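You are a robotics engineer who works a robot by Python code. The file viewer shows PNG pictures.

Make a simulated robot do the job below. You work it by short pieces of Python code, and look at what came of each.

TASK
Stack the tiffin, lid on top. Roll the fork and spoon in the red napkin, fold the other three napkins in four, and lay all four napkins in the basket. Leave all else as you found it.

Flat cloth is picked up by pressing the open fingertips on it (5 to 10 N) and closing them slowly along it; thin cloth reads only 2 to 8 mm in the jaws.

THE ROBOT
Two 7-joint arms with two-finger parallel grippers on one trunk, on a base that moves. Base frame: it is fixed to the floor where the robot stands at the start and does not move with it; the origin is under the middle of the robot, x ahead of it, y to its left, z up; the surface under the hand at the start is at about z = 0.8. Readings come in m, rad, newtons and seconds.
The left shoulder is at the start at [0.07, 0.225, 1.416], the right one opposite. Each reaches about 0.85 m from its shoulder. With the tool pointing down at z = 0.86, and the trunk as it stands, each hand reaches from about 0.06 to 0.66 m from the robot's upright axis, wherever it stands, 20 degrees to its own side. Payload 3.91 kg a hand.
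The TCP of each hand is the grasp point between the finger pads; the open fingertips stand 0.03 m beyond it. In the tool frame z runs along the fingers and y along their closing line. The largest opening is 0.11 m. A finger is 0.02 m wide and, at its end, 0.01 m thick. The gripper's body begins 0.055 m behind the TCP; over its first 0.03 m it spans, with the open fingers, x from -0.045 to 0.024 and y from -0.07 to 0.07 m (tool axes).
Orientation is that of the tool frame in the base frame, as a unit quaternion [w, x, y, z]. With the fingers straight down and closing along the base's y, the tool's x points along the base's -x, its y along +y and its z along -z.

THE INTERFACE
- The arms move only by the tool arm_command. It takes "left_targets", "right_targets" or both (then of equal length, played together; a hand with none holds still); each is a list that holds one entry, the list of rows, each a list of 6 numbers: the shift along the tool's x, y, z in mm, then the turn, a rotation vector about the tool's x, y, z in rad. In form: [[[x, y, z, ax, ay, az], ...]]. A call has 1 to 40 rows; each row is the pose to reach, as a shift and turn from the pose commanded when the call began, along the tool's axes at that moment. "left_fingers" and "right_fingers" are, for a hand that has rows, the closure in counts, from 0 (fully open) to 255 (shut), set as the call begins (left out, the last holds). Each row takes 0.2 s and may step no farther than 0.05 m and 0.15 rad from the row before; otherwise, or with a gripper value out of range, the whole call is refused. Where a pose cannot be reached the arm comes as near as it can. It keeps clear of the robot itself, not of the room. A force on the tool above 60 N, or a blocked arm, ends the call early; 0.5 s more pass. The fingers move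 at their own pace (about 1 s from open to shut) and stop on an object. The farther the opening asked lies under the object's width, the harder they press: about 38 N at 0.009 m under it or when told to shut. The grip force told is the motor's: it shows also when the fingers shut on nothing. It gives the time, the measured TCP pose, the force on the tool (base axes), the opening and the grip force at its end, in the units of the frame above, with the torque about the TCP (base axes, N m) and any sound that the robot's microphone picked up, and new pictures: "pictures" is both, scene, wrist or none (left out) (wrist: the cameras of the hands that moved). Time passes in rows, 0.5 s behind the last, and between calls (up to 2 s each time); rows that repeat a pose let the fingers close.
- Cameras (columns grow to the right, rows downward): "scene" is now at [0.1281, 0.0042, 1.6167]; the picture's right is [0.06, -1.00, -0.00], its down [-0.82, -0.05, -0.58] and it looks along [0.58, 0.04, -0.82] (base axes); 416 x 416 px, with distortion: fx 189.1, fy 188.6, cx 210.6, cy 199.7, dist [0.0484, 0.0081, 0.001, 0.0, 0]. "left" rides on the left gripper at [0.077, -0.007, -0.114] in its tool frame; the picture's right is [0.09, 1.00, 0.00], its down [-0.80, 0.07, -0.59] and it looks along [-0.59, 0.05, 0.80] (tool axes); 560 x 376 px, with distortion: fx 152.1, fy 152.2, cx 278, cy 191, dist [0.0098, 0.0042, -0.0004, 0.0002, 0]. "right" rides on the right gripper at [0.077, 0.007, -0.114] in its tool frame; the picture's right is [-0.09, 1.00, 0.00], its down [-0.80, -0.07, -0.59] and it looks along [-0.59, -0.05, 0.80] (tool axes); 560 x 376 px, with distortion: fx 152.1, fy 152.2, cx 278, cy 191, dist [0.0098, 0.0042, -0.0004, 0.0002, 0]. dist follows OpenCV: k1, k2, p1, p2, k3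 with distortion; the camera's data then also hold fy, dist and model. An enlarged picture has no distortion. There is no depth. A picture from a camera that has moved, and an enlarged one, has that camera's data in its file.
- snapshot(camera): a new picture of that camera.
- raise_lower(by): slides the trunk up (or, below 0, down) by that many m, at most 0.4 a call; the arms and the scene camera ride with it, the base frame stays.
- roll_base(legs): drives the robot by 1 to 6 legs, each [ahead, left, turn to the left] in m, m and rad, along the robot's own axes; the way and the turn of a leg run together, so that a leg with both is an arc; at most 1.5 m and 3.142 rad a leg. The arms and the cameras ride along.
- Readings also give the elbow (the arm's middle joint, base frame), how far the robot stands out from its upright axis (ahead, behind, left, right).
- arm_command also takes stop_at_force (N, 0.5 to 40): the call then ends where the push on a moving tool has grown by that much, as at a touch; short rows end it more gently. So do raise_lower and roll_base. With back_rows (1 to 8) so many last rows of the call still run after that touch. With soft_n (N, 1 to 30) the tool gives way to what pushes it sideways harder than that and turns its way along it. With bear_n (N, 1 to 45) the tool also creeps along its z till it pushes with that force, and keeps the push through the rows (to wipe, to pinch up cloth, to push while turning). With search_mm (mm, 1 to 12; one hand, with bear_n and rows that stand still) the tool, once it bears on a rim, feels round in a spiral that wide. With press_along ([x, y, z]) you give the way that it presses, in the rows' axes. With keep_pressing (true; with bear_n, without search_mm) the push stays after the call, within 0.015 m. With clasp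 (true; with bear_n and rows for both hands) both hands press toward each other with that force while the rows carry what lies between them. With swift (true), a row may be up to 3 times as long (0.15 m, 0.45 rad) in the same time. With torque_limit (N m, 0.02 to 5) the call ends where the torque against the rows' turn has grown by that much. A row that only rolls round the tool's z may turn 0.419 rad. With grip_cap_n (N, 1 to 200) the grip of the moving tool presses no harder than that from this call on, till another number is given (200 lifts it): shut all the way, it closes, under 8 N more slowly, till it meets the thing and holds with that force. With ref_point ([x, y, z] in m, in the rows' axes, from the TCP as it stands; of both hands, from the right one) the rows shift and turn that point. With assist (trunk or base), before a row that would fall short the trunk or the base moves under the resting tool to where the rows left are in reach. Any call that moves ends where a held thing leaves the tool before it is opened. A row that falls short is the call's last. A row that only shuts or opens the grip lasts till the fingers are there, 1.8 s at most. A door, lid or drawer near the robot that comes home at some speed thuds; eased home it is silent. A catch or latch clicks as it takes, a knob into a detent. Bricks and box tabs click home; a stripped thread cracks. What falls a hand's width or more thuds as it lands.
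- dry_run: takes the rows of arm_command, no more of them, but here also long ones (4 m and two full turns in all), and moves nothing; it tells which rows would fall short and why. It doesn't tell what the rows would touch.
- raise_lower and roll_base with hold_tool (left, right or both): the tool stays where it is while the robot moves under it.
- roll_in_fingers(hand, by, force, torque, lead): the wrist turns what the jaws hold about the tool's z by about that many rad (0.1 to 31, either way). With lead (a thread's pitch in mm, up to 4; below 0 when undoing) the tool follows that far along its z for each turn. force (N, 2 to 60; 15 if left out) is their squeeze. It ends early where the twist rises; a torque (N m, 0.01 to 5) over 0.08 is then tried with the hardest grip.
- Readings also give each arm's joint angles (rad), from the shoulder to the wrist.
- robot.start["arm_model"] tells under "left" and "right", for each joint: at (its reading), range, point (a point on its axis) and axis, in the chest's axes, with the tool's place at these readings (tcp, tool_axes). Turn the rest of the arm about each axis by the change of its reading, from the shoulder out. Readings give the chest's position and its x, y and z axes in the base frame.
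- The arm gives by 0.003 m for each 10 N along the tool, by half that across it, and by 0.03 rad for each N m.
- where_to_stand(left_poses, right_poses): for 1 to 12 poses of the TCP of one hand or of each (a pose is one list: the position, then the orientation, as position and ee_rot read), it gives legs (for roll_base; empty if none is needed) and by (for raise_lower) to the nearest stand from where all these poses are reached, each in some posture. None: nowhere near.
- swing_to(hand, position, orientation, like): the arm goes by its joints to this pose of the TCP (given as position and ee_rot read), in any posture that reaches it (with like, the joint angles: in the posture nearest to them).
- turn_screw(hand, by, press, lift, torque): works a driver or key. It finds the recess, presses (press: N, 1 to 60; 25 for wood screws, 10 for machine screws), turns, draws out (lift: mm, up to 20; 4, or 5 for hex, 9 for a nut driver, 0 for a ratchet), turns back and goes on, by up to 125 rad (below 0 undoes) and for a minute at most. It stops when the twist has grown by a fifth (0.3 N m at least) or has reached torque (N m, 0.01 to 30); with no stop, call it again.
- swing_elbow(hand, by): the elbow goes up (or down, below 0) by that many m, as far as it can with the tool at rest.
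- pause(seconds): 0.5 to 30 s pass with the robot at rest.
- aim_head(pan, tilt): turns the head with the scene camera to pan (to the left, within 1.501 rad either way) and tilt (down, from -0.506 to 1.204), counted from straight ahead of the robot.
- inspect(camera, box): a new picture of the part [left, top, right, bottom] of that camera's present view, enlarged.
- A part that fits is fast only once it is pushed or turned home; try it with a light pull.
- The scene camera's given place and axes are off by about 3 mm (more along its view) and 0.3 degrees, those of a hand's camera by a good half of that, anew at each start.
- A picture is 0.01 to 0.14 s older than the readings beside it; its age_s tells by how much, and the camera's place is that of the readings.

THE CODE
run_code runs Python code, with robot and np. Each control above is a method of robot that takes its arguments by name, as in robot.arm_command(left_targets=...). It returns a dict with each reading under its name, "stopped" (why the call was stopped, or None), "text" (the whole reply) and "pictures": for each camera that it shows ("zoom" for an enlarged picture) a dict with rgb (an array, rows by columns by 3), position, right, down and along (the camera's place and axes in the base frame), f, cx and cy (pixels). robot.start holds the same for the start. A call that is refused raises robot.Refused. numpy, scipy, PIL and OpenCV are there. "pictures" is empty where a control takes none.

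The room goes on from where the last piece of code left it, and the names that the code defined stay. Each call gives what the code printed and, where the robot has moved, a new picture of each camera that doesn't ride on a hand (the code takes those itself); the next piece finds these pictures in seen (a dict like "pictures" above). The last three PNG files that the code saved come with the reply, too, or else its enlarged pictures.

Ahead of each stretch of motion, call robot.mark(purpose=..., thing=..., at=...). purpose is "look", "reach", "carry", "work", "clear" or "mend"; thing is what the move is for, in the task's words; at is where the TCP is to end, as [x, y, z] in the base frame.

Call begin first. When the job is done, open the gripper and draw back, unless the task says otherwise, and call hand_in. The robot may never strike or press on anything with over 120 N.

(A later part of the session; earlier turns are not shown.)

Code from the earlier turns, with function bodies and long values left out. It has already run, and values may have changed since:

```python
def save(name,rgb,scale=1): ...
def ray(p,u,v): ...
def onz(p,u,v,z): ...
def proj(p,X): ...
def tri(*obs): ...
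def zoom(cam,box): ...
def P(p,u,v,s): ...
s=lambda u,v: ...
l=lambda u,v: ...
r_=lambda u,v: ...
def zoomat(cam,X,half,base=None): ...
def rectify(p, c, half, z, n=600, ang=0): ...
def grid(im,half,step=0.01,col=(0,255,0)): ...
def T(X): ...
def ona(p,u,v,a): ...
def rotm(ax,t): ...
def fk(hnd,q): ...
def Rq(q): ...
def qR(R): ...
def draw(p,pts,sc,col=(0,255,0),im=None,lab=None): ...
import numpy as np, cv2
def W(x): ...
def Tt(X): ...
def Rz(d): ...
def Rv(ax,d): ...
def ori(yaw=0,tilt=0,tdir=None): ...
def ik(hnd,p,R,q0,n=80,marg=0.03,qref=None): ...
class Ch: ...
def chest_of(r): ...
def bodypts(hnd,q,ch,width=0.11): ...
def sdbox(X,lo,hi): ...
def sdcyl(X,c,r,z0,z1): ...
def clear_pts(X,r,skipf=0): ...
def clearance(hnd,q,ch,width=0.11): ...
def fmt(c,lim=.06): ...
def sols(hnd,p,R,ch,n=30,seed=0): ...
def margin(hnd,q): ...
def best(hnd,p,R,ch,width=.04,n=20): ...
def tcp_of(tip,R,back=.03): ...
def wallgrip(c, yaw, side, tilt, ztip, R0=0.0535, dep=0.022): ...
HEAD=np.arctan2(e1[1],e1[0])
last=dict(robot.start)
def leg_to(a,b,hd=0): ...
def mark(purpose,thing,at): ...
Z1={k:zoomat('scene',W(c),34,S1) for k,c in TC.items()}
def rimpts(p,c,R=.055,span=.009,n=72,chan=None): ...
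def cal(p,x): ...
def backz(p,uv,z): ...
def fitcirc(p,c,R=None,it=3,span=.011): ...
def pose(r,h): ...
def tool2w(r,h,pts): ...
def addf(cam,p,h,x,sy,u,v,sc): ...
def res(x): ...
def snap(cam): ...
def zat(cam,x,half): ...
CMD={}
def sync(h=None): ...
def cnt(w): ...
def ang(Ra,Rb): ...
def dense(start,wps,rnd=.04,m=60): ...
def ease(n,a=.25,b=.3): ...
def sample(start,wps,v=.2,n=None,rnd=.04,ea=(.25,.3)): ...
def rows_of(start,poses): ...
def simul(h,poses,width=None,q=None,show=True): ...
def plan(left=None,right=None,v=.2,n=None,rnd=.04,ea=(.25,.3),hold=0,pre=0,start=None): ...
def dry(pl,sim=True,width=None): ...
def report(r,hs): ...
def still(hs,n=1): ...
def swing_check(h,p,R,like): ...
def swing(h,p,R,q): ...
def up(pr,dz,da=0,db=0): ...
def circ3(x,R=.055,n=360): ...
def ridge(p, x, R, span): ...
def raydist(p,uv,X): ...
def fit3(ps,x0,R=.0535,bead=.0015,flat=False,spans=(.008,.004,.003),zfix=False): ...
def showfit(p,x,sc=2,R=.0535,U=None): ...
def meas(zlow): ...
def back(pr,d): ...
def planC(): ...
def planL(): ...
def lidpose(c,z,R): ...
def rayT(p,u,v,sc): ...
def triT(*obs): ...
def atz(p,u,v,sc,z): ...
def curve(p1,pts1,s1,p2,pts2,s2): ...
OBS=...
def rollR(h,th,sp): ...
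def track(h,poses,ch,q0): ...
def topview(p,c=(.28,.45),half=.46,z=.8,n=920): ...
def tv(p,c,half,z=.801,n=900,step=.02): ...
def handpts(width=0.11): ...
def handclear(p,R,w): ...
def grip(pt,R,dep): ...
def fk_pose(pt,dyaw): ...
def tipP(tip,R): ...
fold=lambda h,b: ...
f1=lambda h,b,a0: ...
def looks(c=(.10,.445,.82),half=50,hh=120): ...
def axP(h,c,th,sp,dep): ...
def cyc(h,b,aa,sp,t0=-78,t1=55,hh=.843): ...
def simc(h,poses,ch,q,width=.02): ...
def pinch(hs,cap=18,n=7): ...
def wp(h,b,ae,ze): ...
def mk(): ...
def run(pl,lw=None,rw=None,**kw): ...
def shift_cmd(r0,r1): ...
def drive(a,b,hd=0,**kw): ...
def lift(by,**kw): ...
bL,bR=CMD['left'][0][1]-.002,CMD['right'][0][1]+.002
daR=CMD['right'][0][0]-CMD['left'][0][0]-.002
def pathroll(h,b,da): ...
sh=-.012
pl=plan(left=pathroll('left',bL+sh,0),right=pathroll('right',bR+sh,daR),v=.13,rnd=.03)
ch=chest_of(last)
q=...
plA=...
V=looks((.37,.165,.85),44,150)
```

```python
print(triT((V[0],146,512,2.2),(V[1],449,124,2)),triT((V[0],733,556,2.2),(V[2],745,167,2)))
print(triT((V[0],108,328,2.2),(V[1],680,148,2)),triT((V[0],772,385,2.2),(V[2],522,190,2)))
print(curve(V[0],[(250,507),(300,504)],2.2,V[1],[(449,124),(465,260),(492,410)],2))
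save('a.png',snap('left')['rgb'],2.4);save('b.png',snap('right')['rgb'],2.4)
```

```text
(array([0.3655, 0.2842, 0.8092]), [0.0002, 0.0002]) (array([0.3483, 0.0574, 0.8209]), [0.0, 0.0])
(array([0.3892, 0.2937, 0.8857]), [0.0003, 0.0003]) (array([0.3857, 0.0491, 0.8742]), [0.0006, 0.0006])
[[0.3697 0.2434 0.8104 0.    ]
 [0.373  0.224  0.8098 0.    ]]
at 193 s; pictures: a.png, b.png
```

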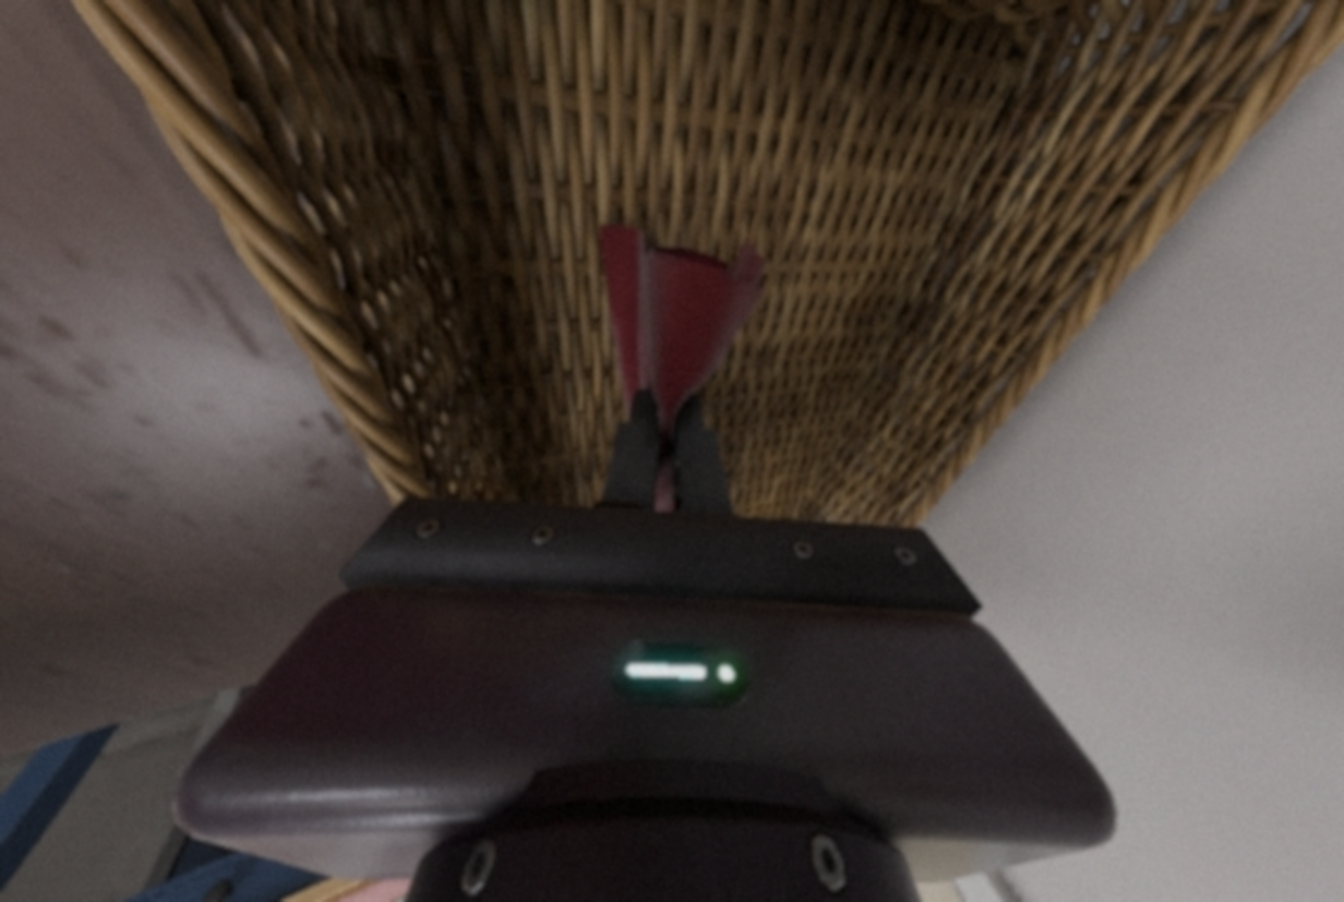

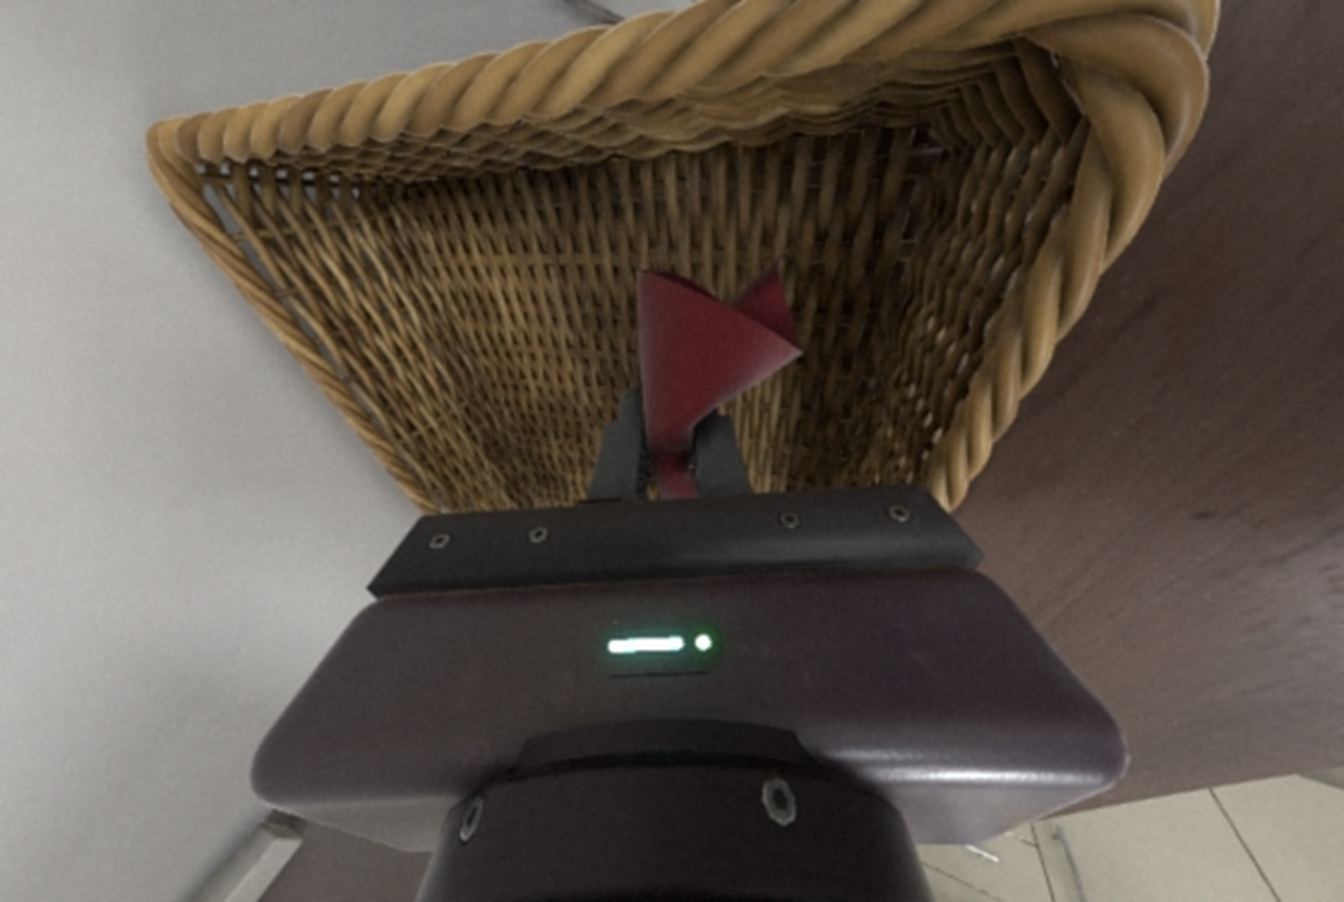

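```python
def sweep(h,b,da): return [tipP([.42+da,b,.868],rollR(h,-28,4)),tipP([.447+da,b,.861],rollR(h,-33,4)),tipP([.42+da,b,.842],rollR(h,-24,4)),tipP([.385+da,b,.829],rollR(h,-12,4)),tipP([.357+da,b,.818],rollR(h,-1,4))]
pl=plan(left=sweep('left',bL+sh,0),right=sweep('right',bR+sh,daR-.003),v=.07,rnd=.012); t=dry(pl); assert 'every' in t
w=simul('left',pl['left'],show=False)[2]; assert w['shelf']>.01 and w['basket']>.005
run(pl)
V=looks((.37,.165,.85),44,150); print(fmt(clearance('left',np.array(last['left_joint angles']),chest_of(last),.008)))
```

```text
sim left 25 rows err 0.0002 margin 0.28 {'table': 0.017, 'shelf': 0.024, 'basket': 0.009} q [ 1.54  0.05 -1.98  0.77 -1.19  0.3   0.79]
 sim right 25 rows err 0.0002 margin 0.28 {'table': 0.017, 'basket': 0.009} q [ 1.54  0.02 -2.    0.73 -1.18  0.33  0.79]
 dry: every row is in reach
left tcp [0.3576 0.2269 0.8489] tip [0.3582 0.2248 0.819 ] err mm [1.1 1.9 1. ] 0.008 rad F [-5.2 -0.6  0.2] M [-0.02 -0.07 -0.25] w 0.0065 gf 24.3 q [ 1.55  0.09 -1.96  0.83 -1.19  0.27  0.8 ]
right tcp [0.3616 0.107  0.8476] tip [0.3623 0.109  0.8177] err mm [ 3.1  0.8 -0.3] 0.008 rad F [ 6.6  0.  -0.5] M [ 0.29  0.09 -0.08] w 0.0168 gf 18.9 q [ 1.54  0.04 -1.98  0.77 -1.19  0.3   0.8 ]
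t 198.5 chest z 1.2071 stopped: None left joints allow a turn about the tool's z of: [4.189, -2.618] right joints allow a turn about the tool's z of: [2.618, -4.189]
{'table': 0.021, 'shelf': 0.021, 'basket': 0.011}
at 199 s; pictures: scene, a.png, b.png, c.png
```

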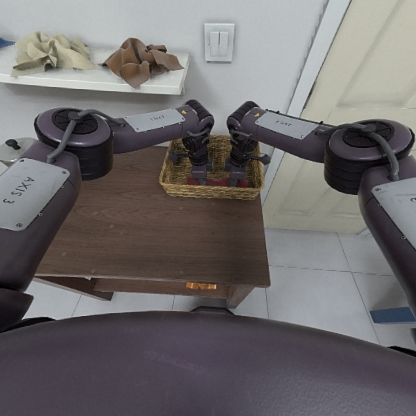

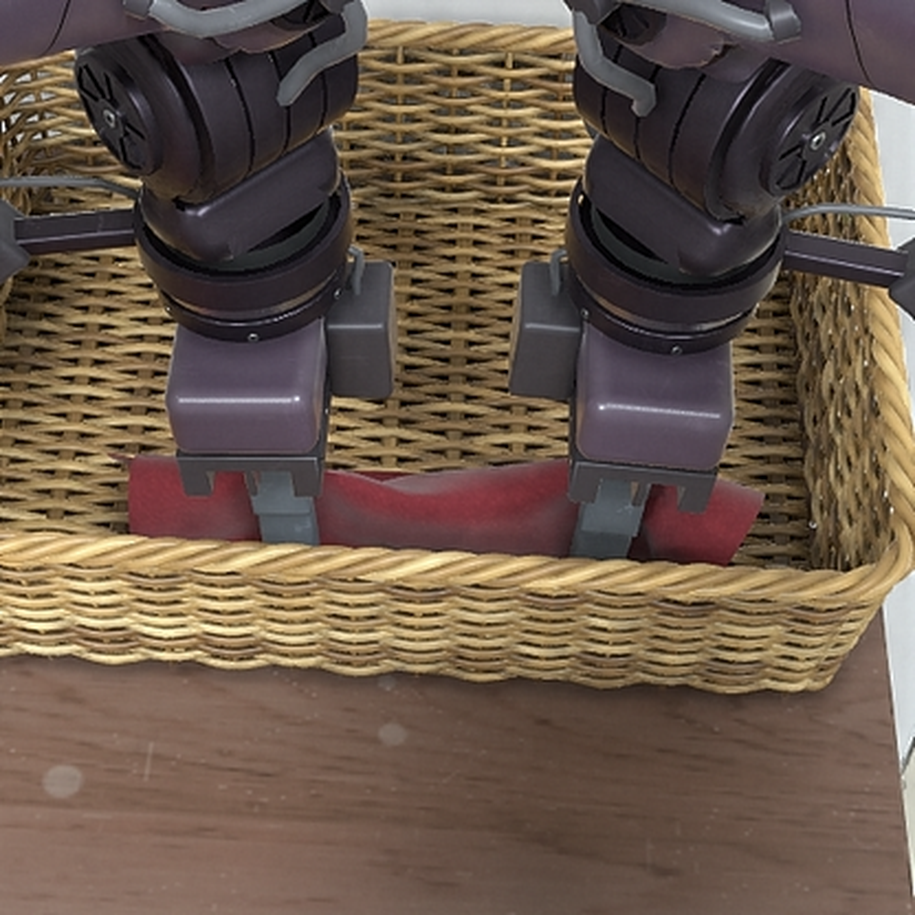

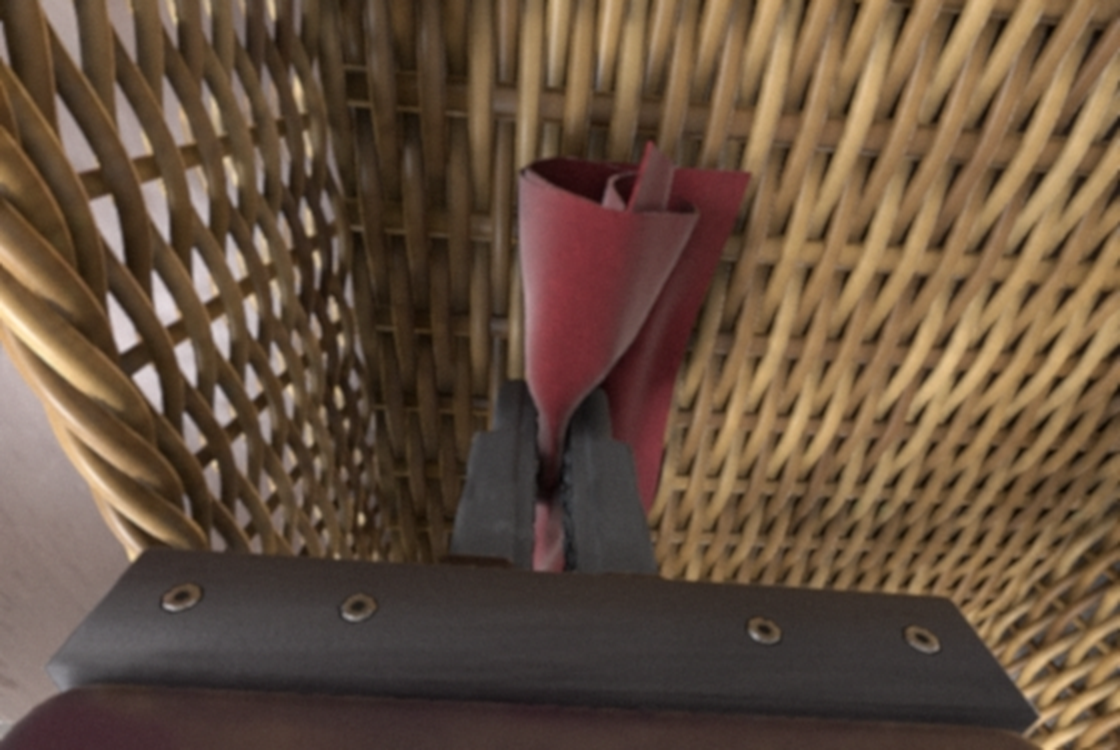

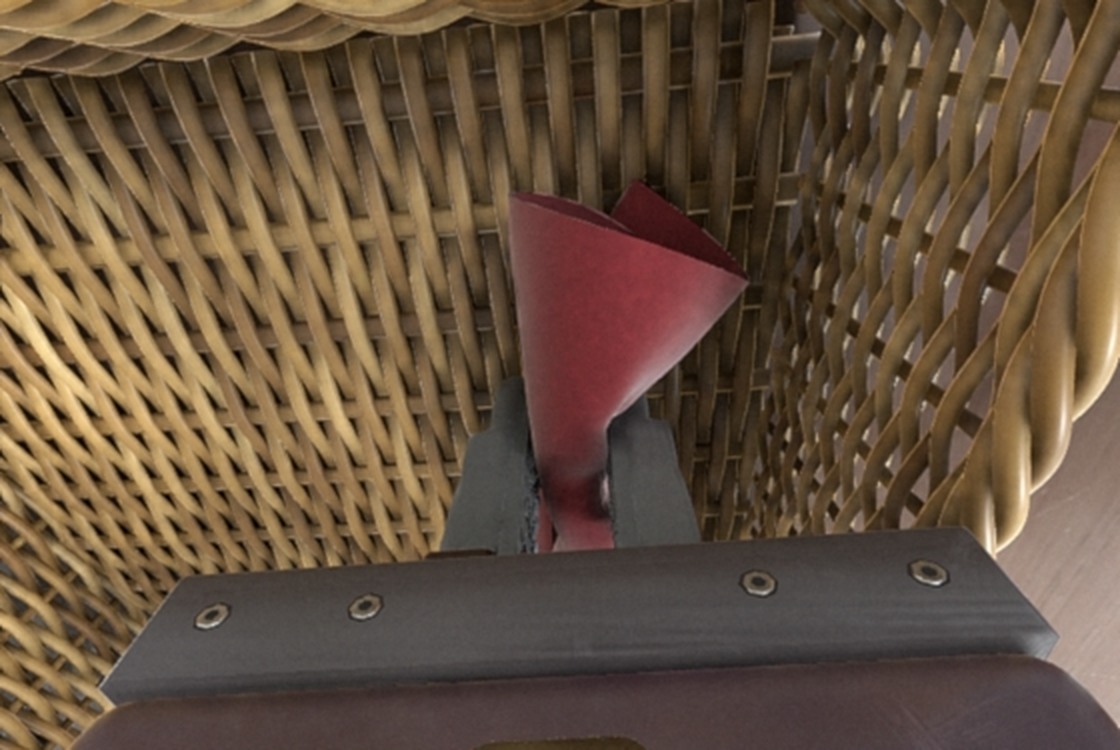

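```python
import inspect as _i
o=looks((.37,.17,.82),55,150)
for h in ('left','right'): 
    p,R=pose(last,h); print(h,p,p+R[:,2]*.03)
print(OBS)
```

```text
left [0.3576 0.2269 0.8489] [0.3582 0.2248 0.819 ]
right [0.3616 0.107  0.8476] [0.3623 0.109  0.8177]
{'table': ('b', [0, 0, 0.77], [0.595, 0.897, 0.8]), 'shelf': ('b', [0.375, 0.275, 1.152], [0.6, 1.0, 1.173]), 'wall': ('b', [0.6, -2, 0], [0.8, 3, 3]), 'stack': ('c', array([0.3196, 0.7887]), 0.056, 0.8, 0.99), 'stack1': ('c', array([0.3196, 0.7887]), 0.013, 0.98, 1.017), 'basket0': ('b', [0.277, 0.02, 0.875], [0.292, 0.36, 0.894]), 'basket1': ('b', [0.3, 0.366, 0.875], [0.56, 0.381, 0.894]), 'basket2': ('b', [0.284, 0.35, 0.875], [0.305, 0.375, 0.894]), 'basket3': ('b', [0.295, 0.02, 0.8], [0.312, 0.365, 0.88]), 'basket4': ('b', [0.3, 0.355, 0.8], [0.55, 0.37, 0.88]), 'basket5': ('b', [0.277, -0.005, 0.8], [0.58, 0.02, 0.894]), 'basket6': ('b', [0.555, 0, 0.8], [0.585, 0.38, 0.894]), 'basket7': ('b', [0.3, 0, 0.8], [0.56, 0.36, 0.808])}
at 199 s; pictures: a.png, b.png, c.png
```

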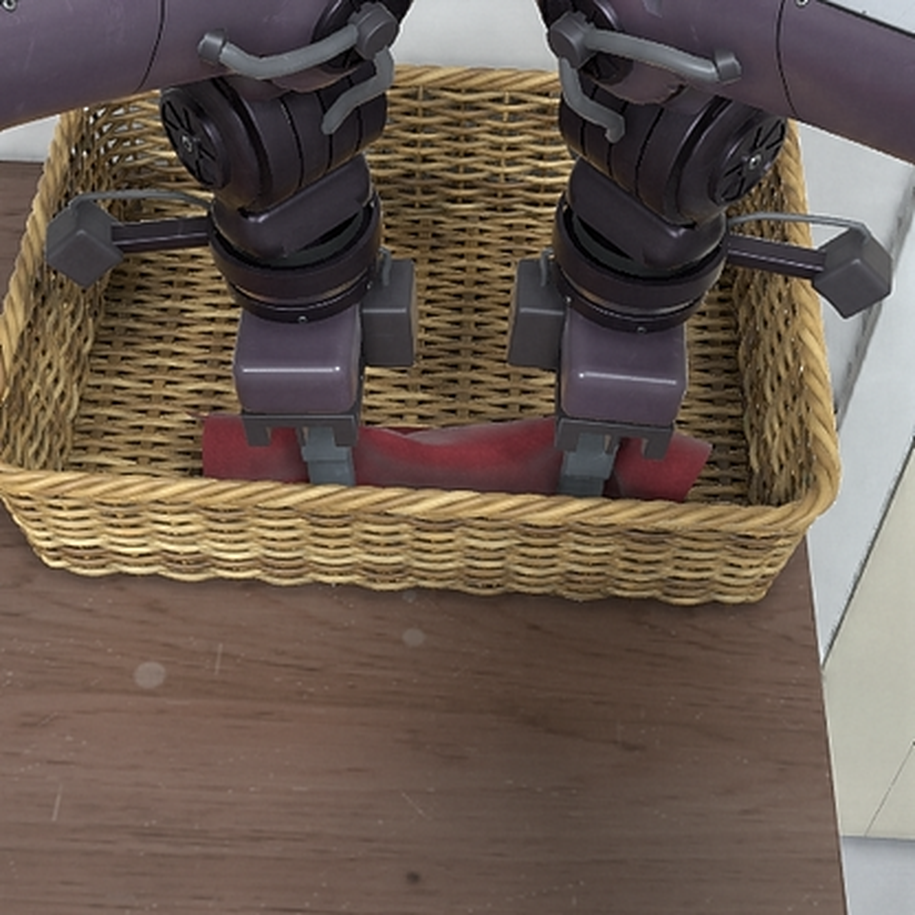

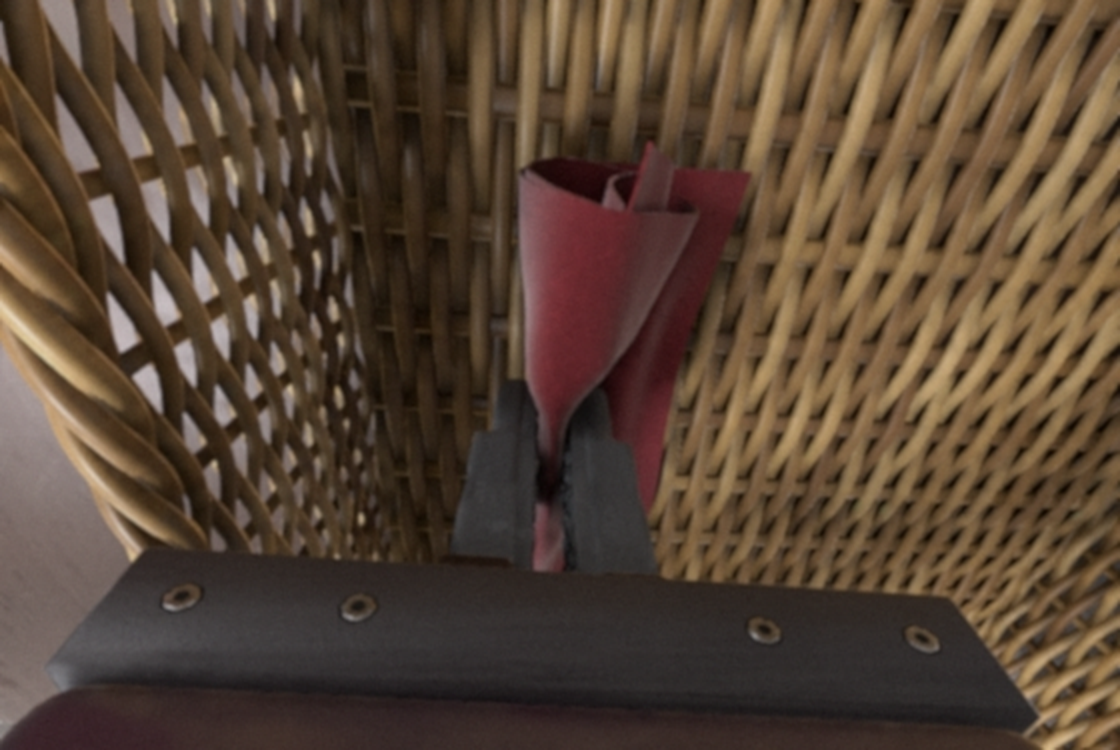

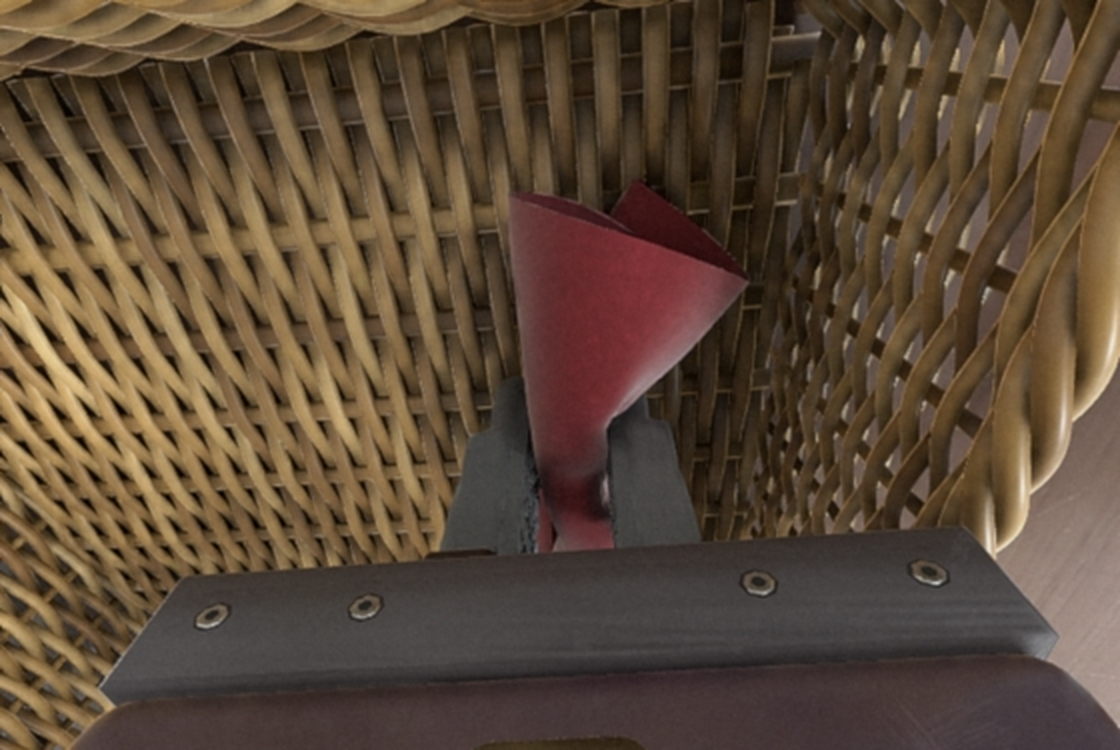

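```python
tl=CMD['left'][0]+CMD['left'][1][:,2]*.03; tr=CMD['right'][0]+CMD['right'][1][:,2]*.03
print(tl,tr)
dn={'left':[tipP(tl+[0.001,0,-.005],rollR('left',0,4))],'right':[tipP(tr+[0.001,0,-.004],rollR('right',0,4))]}
pl=plan(**dn,n=3)
print(dry(pl,width=.034))
def outw(h,t):
    return [tipP(t+[0.001,0,.025],rollR(h,-5,4)),tipP(t+[0.0,0,.06],rollR(h,-17,4)),tipP(t+[-.02,0,.11],rollR(h,-30,4))]
for h,t in (('left',tl),('right',tr)):
    print(h)
    for w in outw(h,t):
        print(simul(h,[dn[h][0],w],.034,False)[1:])
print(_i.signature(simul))
```

```text
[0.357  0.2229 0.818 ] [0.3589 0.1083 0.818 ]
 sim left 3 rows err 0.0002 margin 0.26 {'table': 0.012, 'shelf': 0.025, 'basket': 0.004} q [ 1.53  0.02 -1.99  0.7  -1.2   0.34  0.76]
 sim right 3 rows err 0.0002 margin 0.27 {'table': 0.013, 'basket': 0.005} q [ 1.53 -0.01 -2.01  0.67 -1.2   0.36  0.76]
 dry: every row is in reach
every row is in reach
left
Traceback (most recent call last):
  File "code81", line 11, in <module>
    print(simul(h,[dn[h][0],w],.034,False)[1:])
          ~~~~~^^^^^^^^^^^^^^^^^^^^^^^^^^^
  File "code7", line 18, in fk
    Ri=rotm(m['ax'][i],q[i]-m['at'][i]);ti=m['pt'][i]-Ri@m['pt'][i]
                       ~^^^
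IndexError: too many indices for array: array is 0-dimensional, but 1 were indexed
at 199 s; pictures: scene
```

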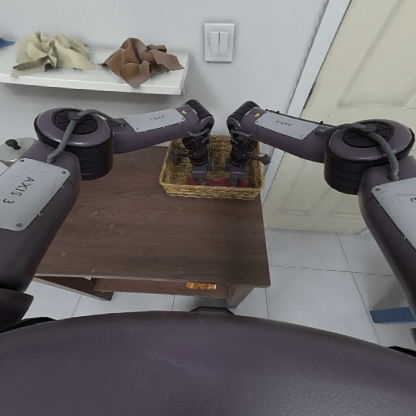

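```python
pl2=plan(left=dn['left']+outw('left',tl),right=dn['right']+outw('right',tr),v=.12,rnd=.01)
print(dry(pl2,width=.034))
```

```text
 sim left 10 rows err 0.0001 margin 0.27 {'table': 0.016, 'shelf': 0.019, 'basket': 0.008} q [ 1.74  0.46 -1.85  1.67 -1.09 -0.33  1.16]
 sim right 10 rows err 0.0001 margin 0.27 {'table': 0.017, 'basket': 0.009} q [ 1.75  0.43 -1.86  1.65 -1.09 -0.32  1.17]
 dry: every row is in reach
every row is in reach
at 199 s; pictures: scene
```

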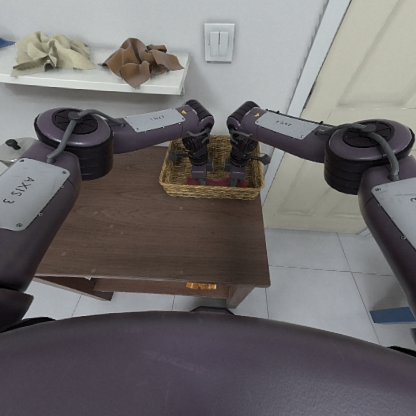

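```python
mark('carry','red napkin roll with fork and spoon',dn['left'][0][0])
r=run(plan(**dn,n=3),stop_at_force=6)
mark('clear','red napkin roll with fork and spoon',dn['left'][0][0])
r=run(still(['left','right'],3),lw=.022,rw=.036)
o=looks((.37,.17,.82),55,150)
```

```text
left tcp [0.3598 0.226  0.8473] tip [0.36   0.2239 0.8174] err mm [1.8 1.  4.4] 0.017 rad F [-4.7  0.8  1. ] M [-0.22 -0.03 -0.39] w 0.0065 gf 24.2 q [ 1.54  0.06 -1.97  0.77 -1.2   0.3   0.77]
right tcp [0.3625 0.1072 0.8442] tip [0.3629 0.1092 0.8143] err mm [2.6 1.  0.3] 0.015 rad F [ 6.   0.1 -0.4] M [ 0.16  0.18 -0.21] w 0.0166 gf 18.8 q [ 1.53  0.01 -1.99  0.72 -1.19  0.32  0.78]
t 200.8 chest z 1.207 stopped: stopped in row 3 (left hand): the force on the tool changed by as much as was asked; the commanded pose now lies on the row's line, as far along as the tool got left joints allow a turn about the tool's z of: [4.189, -2.618] right joints allow a turn about the tool's z of: [2.618, -4.189] stopped in row 3 (left hand): the force on the tool changed by as much as was asked; the commanded pose now lies on the row's line, as far along as the tool got
  (synced left )
  (synced right )
left tcp [0.3579 0.2266 0.8478] tip [0.3581 0.2245 0.8179] err mm [-1.9  0.6  0.5] 0.019 rad F [-0.5  0.8  0.5] M [-0.05 -0.12  0.07] w 0.0223 gf 0.0 q [ 1.54  0.07 -1.96  0.79 -1.2   0.29  0.79]
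right tcp [0.3616 0.1066 0.8445] tip [0.3617 0.1088 0.8146] err mm [-1.  -0.6  0.3] 0.014 rad F [ 1.6 -0.8  0.1] M [ 0.19  0.31 -0.08] w 0.0356 gf 0.1 q [ 1.53  0.01 -1.99  0.71 -1.2   0.34  0.77]
t 203.6 chest z 1.2071 stopped: None left joints allow a turn about the tool's z of: [4.189, -2.618] right joints allow a turn about the tool's z of: [2.618, -4.189]
at 204 s; pictures: scene, a.png, b.png, c.png
```

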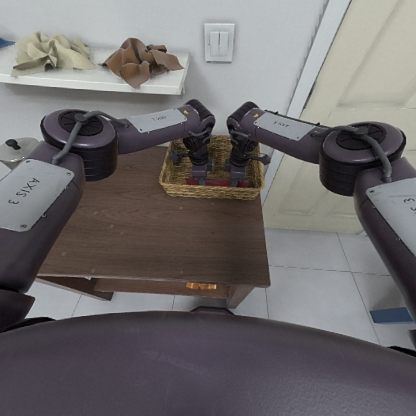

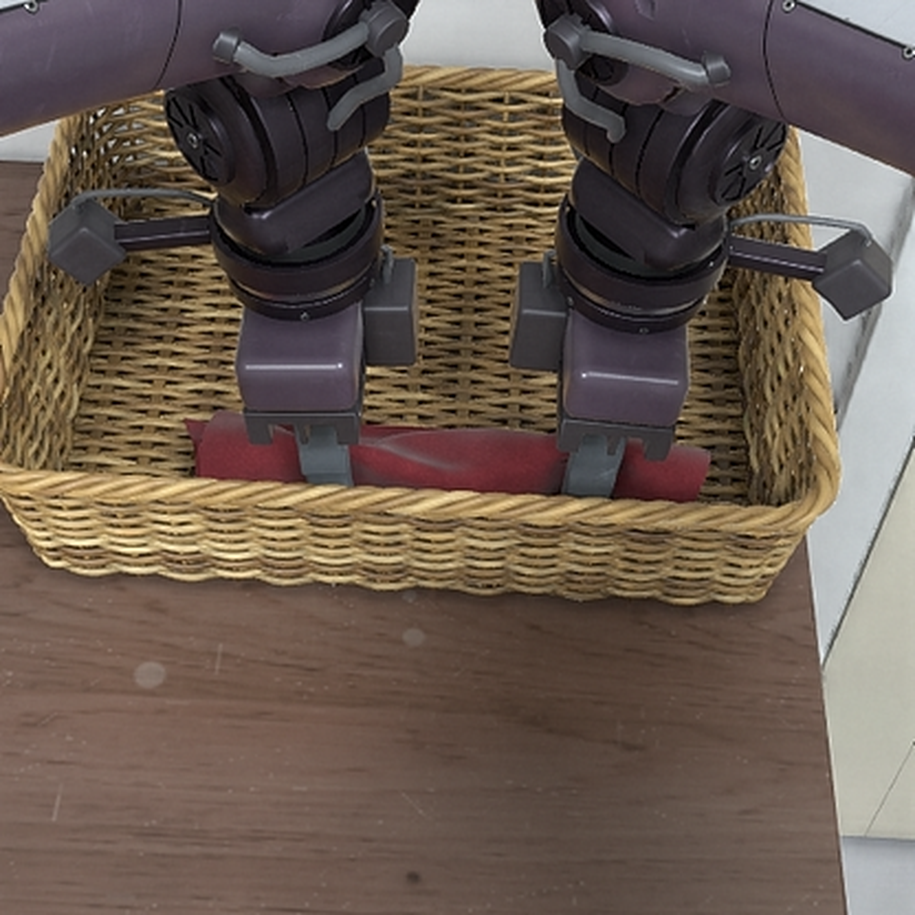

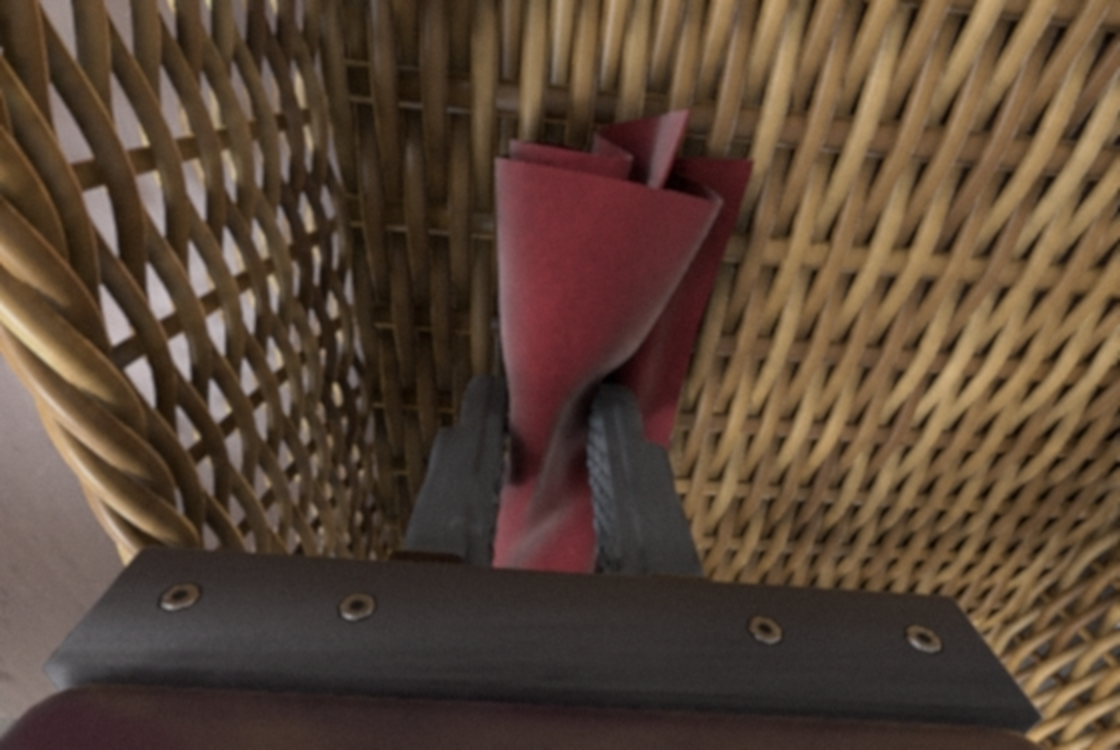

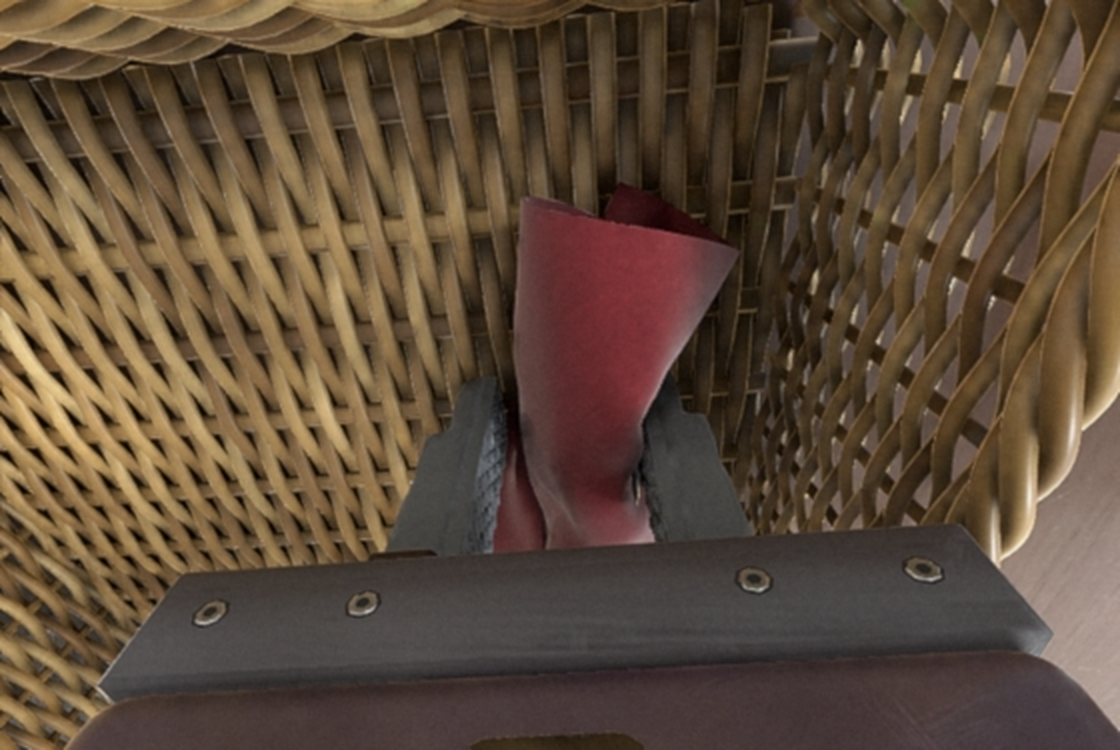

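```python
tl=CMD['left'][0]+CMD['left'][1][:,2]*.03; tr=CMD['right'][0]+CMD['right'][1][:,2]*.03
L=[tipP(tl+[0.002,0,.004],rollR('left',-3,4)),tipP(tl+[0.006,0,.012],rollR('left',-8,4)),tipP(tl+[0.009,0,.024],rollR('left',-12,4)),tipP(tl+[0.008,0,.05],rollR('left',-20,4))]
Rr=[tipP(tr+[0.008,0,.008],rollR('right',-3,4)),tipP(tr+[0.020,0,.014],rollR('right',-8,4)),tipP(tr+[0.030,0,.024],rollR('right',-12,4)),tipP(tr+[0.030,0,.054],rollR('right',-20,4))]
pl=plan(left=L,right=Rr,n=9,rnd=.005)
t=dry(pl,width=.036)
if 'every' in t:
    mark('clear','red napkin roll with fork and spoon',L[-1][0])
    r=run(pl)
    o=looks((.37,.17,.82),55,150)
```

```text
sim left 9 rows err 0.0001 margin 0.28 {'table': 0.018, 'shelf': 0.022, 'basket': 0.01} q [ 1.64  0.33 -1.89  1.32 -1.05 -0.12  1.  ]
 sim right 9 rows err 0.0002 margin 0.28 {'table': 0.017, 'basket': 0.009} q [ 1.64  0.24 -1.92  1.17 -1.03 -0.06  0.95]
 dry: every row is in reach
left tcp [0.355  0.2257 0.8955] tip [0.3652 0.2236 0.8673] err mm [-1.6 -0.7 -0.3] 0.009 rad F [-0.4 -0.1 -1.1] M [-0.13 -0.08 -0.06] w 0.0223 gf 0.1 q [ 1.64  0.34 -1.88  1.35 -1.07 -0.14  1.02]
right tcp [0.38   0.1065 0.8956] tip [0.3901 0.1085 0.8674] err mm [-2.5 -0.8 -0.8] 0.007 rad F [0.5 1.3 0. ] M [-0.11  0.06 -0.05] w 0.0355 gf 0.1 q [ 1.64  0.26 -1.9   1.2  -1.04 -0.08  0.95]
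t 206.6 chest z 1.2071 stopped: None left joints allow a turn about the tool's z of: [4.363, -2.269] right joints allow a turn about the tool's z of: [5.061, -4.363]
at 207 s; pictures: scene, a.png, b.png, c.png
```

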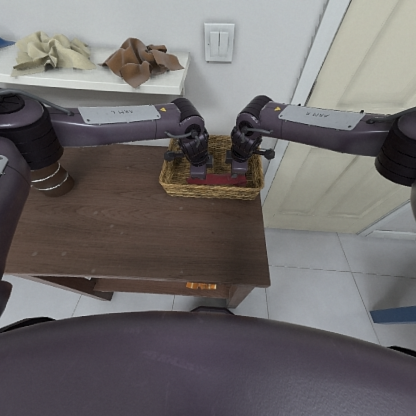

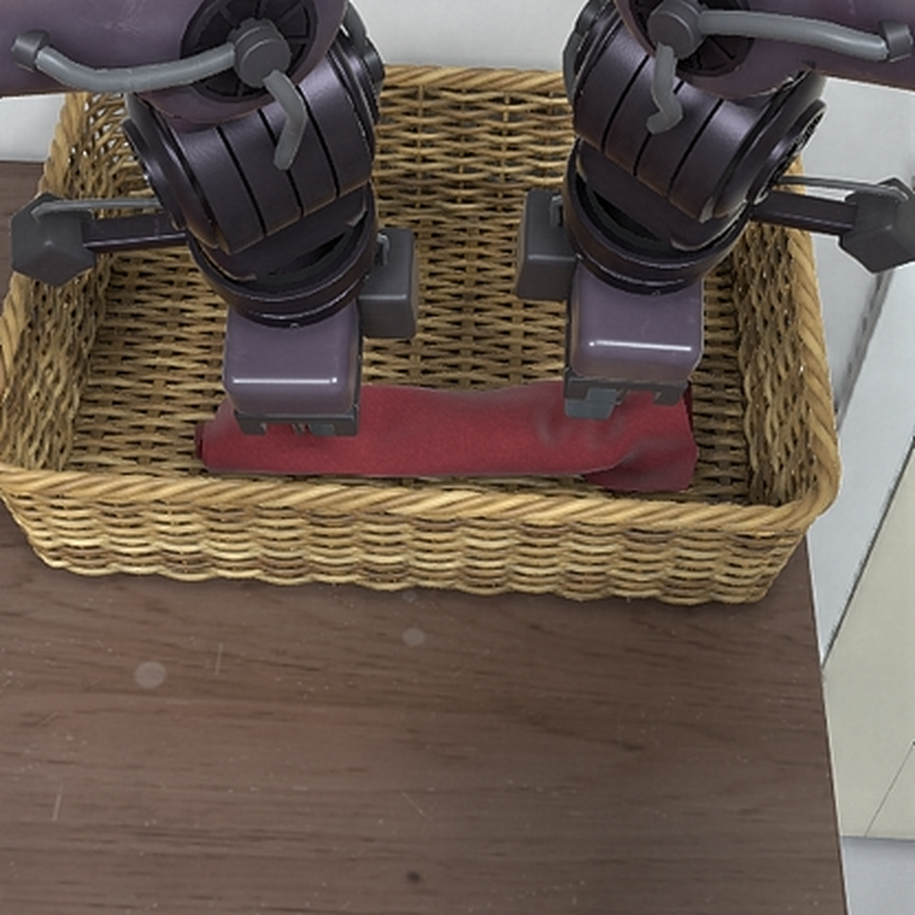

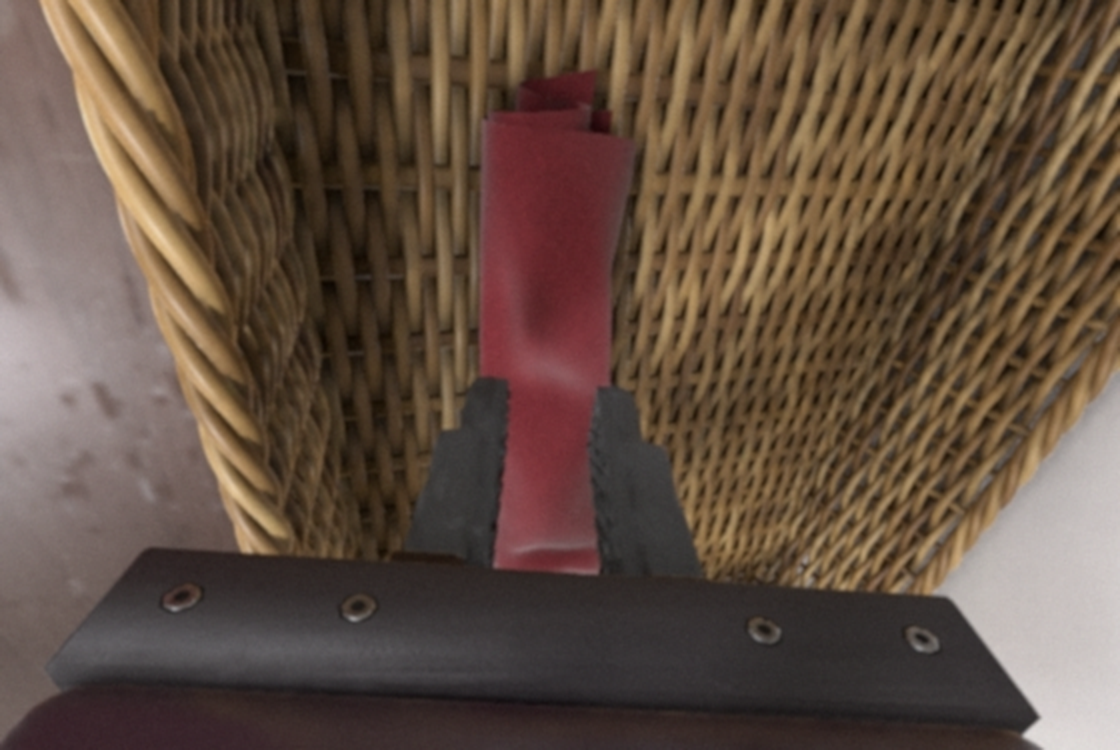

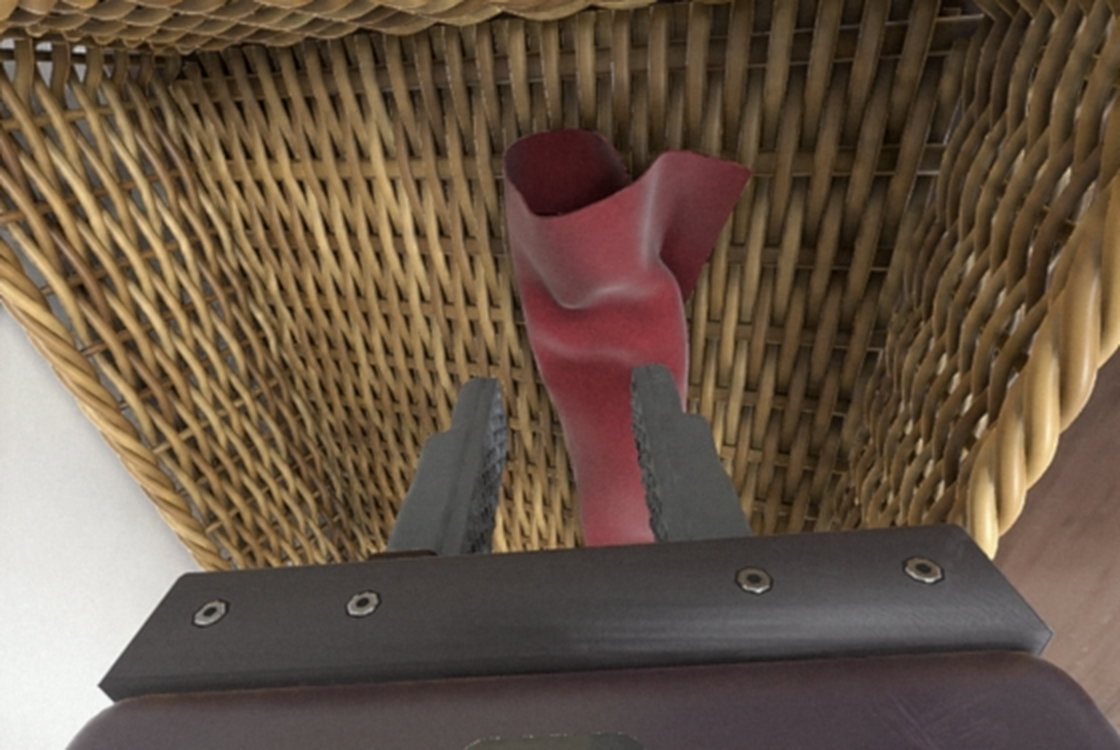

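```python
Z2={}
for nme,c,hf in (('brown',(.46,.39,1.2),50),('beige',(.46,.62,1.2),50)):
    Z2[nme]=zat('scene',c,hf)
save('a.png',Z2['brown']['rgb'],2.4); save('b.png',Z2['beige']['rgb'],2.4)
print(Tt(Z2['brown']['position']))
print({k:(type(v), (len(v) if hasattr(v,'__len__') else None)) for k,v in Z1.items()})
for k,v in Z1.items():
    if isinstance(v,dict): print(k,Tt(v['position']),v['rgb'].shape)
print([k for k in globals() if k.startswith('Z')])
```

```text
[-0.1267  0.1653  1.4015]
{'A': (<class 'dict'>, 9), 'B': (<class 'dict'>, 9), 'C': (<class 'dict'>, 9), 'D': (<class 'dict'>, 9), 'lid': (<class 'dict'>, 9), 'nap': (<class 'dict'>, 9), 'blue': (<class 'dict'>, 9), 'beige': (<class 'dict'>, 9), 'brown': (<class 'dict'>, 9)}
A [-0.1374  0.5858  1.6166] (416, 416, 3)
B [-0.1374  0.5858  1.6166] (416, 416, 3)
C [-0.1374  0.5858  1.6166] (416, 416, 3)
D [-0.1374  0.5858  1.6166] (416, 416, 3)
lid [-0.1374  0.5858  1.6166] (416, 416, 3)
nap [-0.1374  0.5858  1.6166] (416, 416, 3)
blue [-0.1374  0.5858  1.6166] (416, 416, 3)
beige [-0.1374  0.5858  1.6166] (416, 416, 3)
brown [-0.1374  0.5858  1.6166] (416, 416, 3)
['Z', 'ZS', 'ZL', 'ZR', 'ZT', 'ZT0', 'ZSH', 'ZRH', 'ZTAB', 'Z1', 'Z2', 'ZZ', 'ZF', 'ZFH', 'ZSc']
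at 207 s; pictures: a.png, b.png
```

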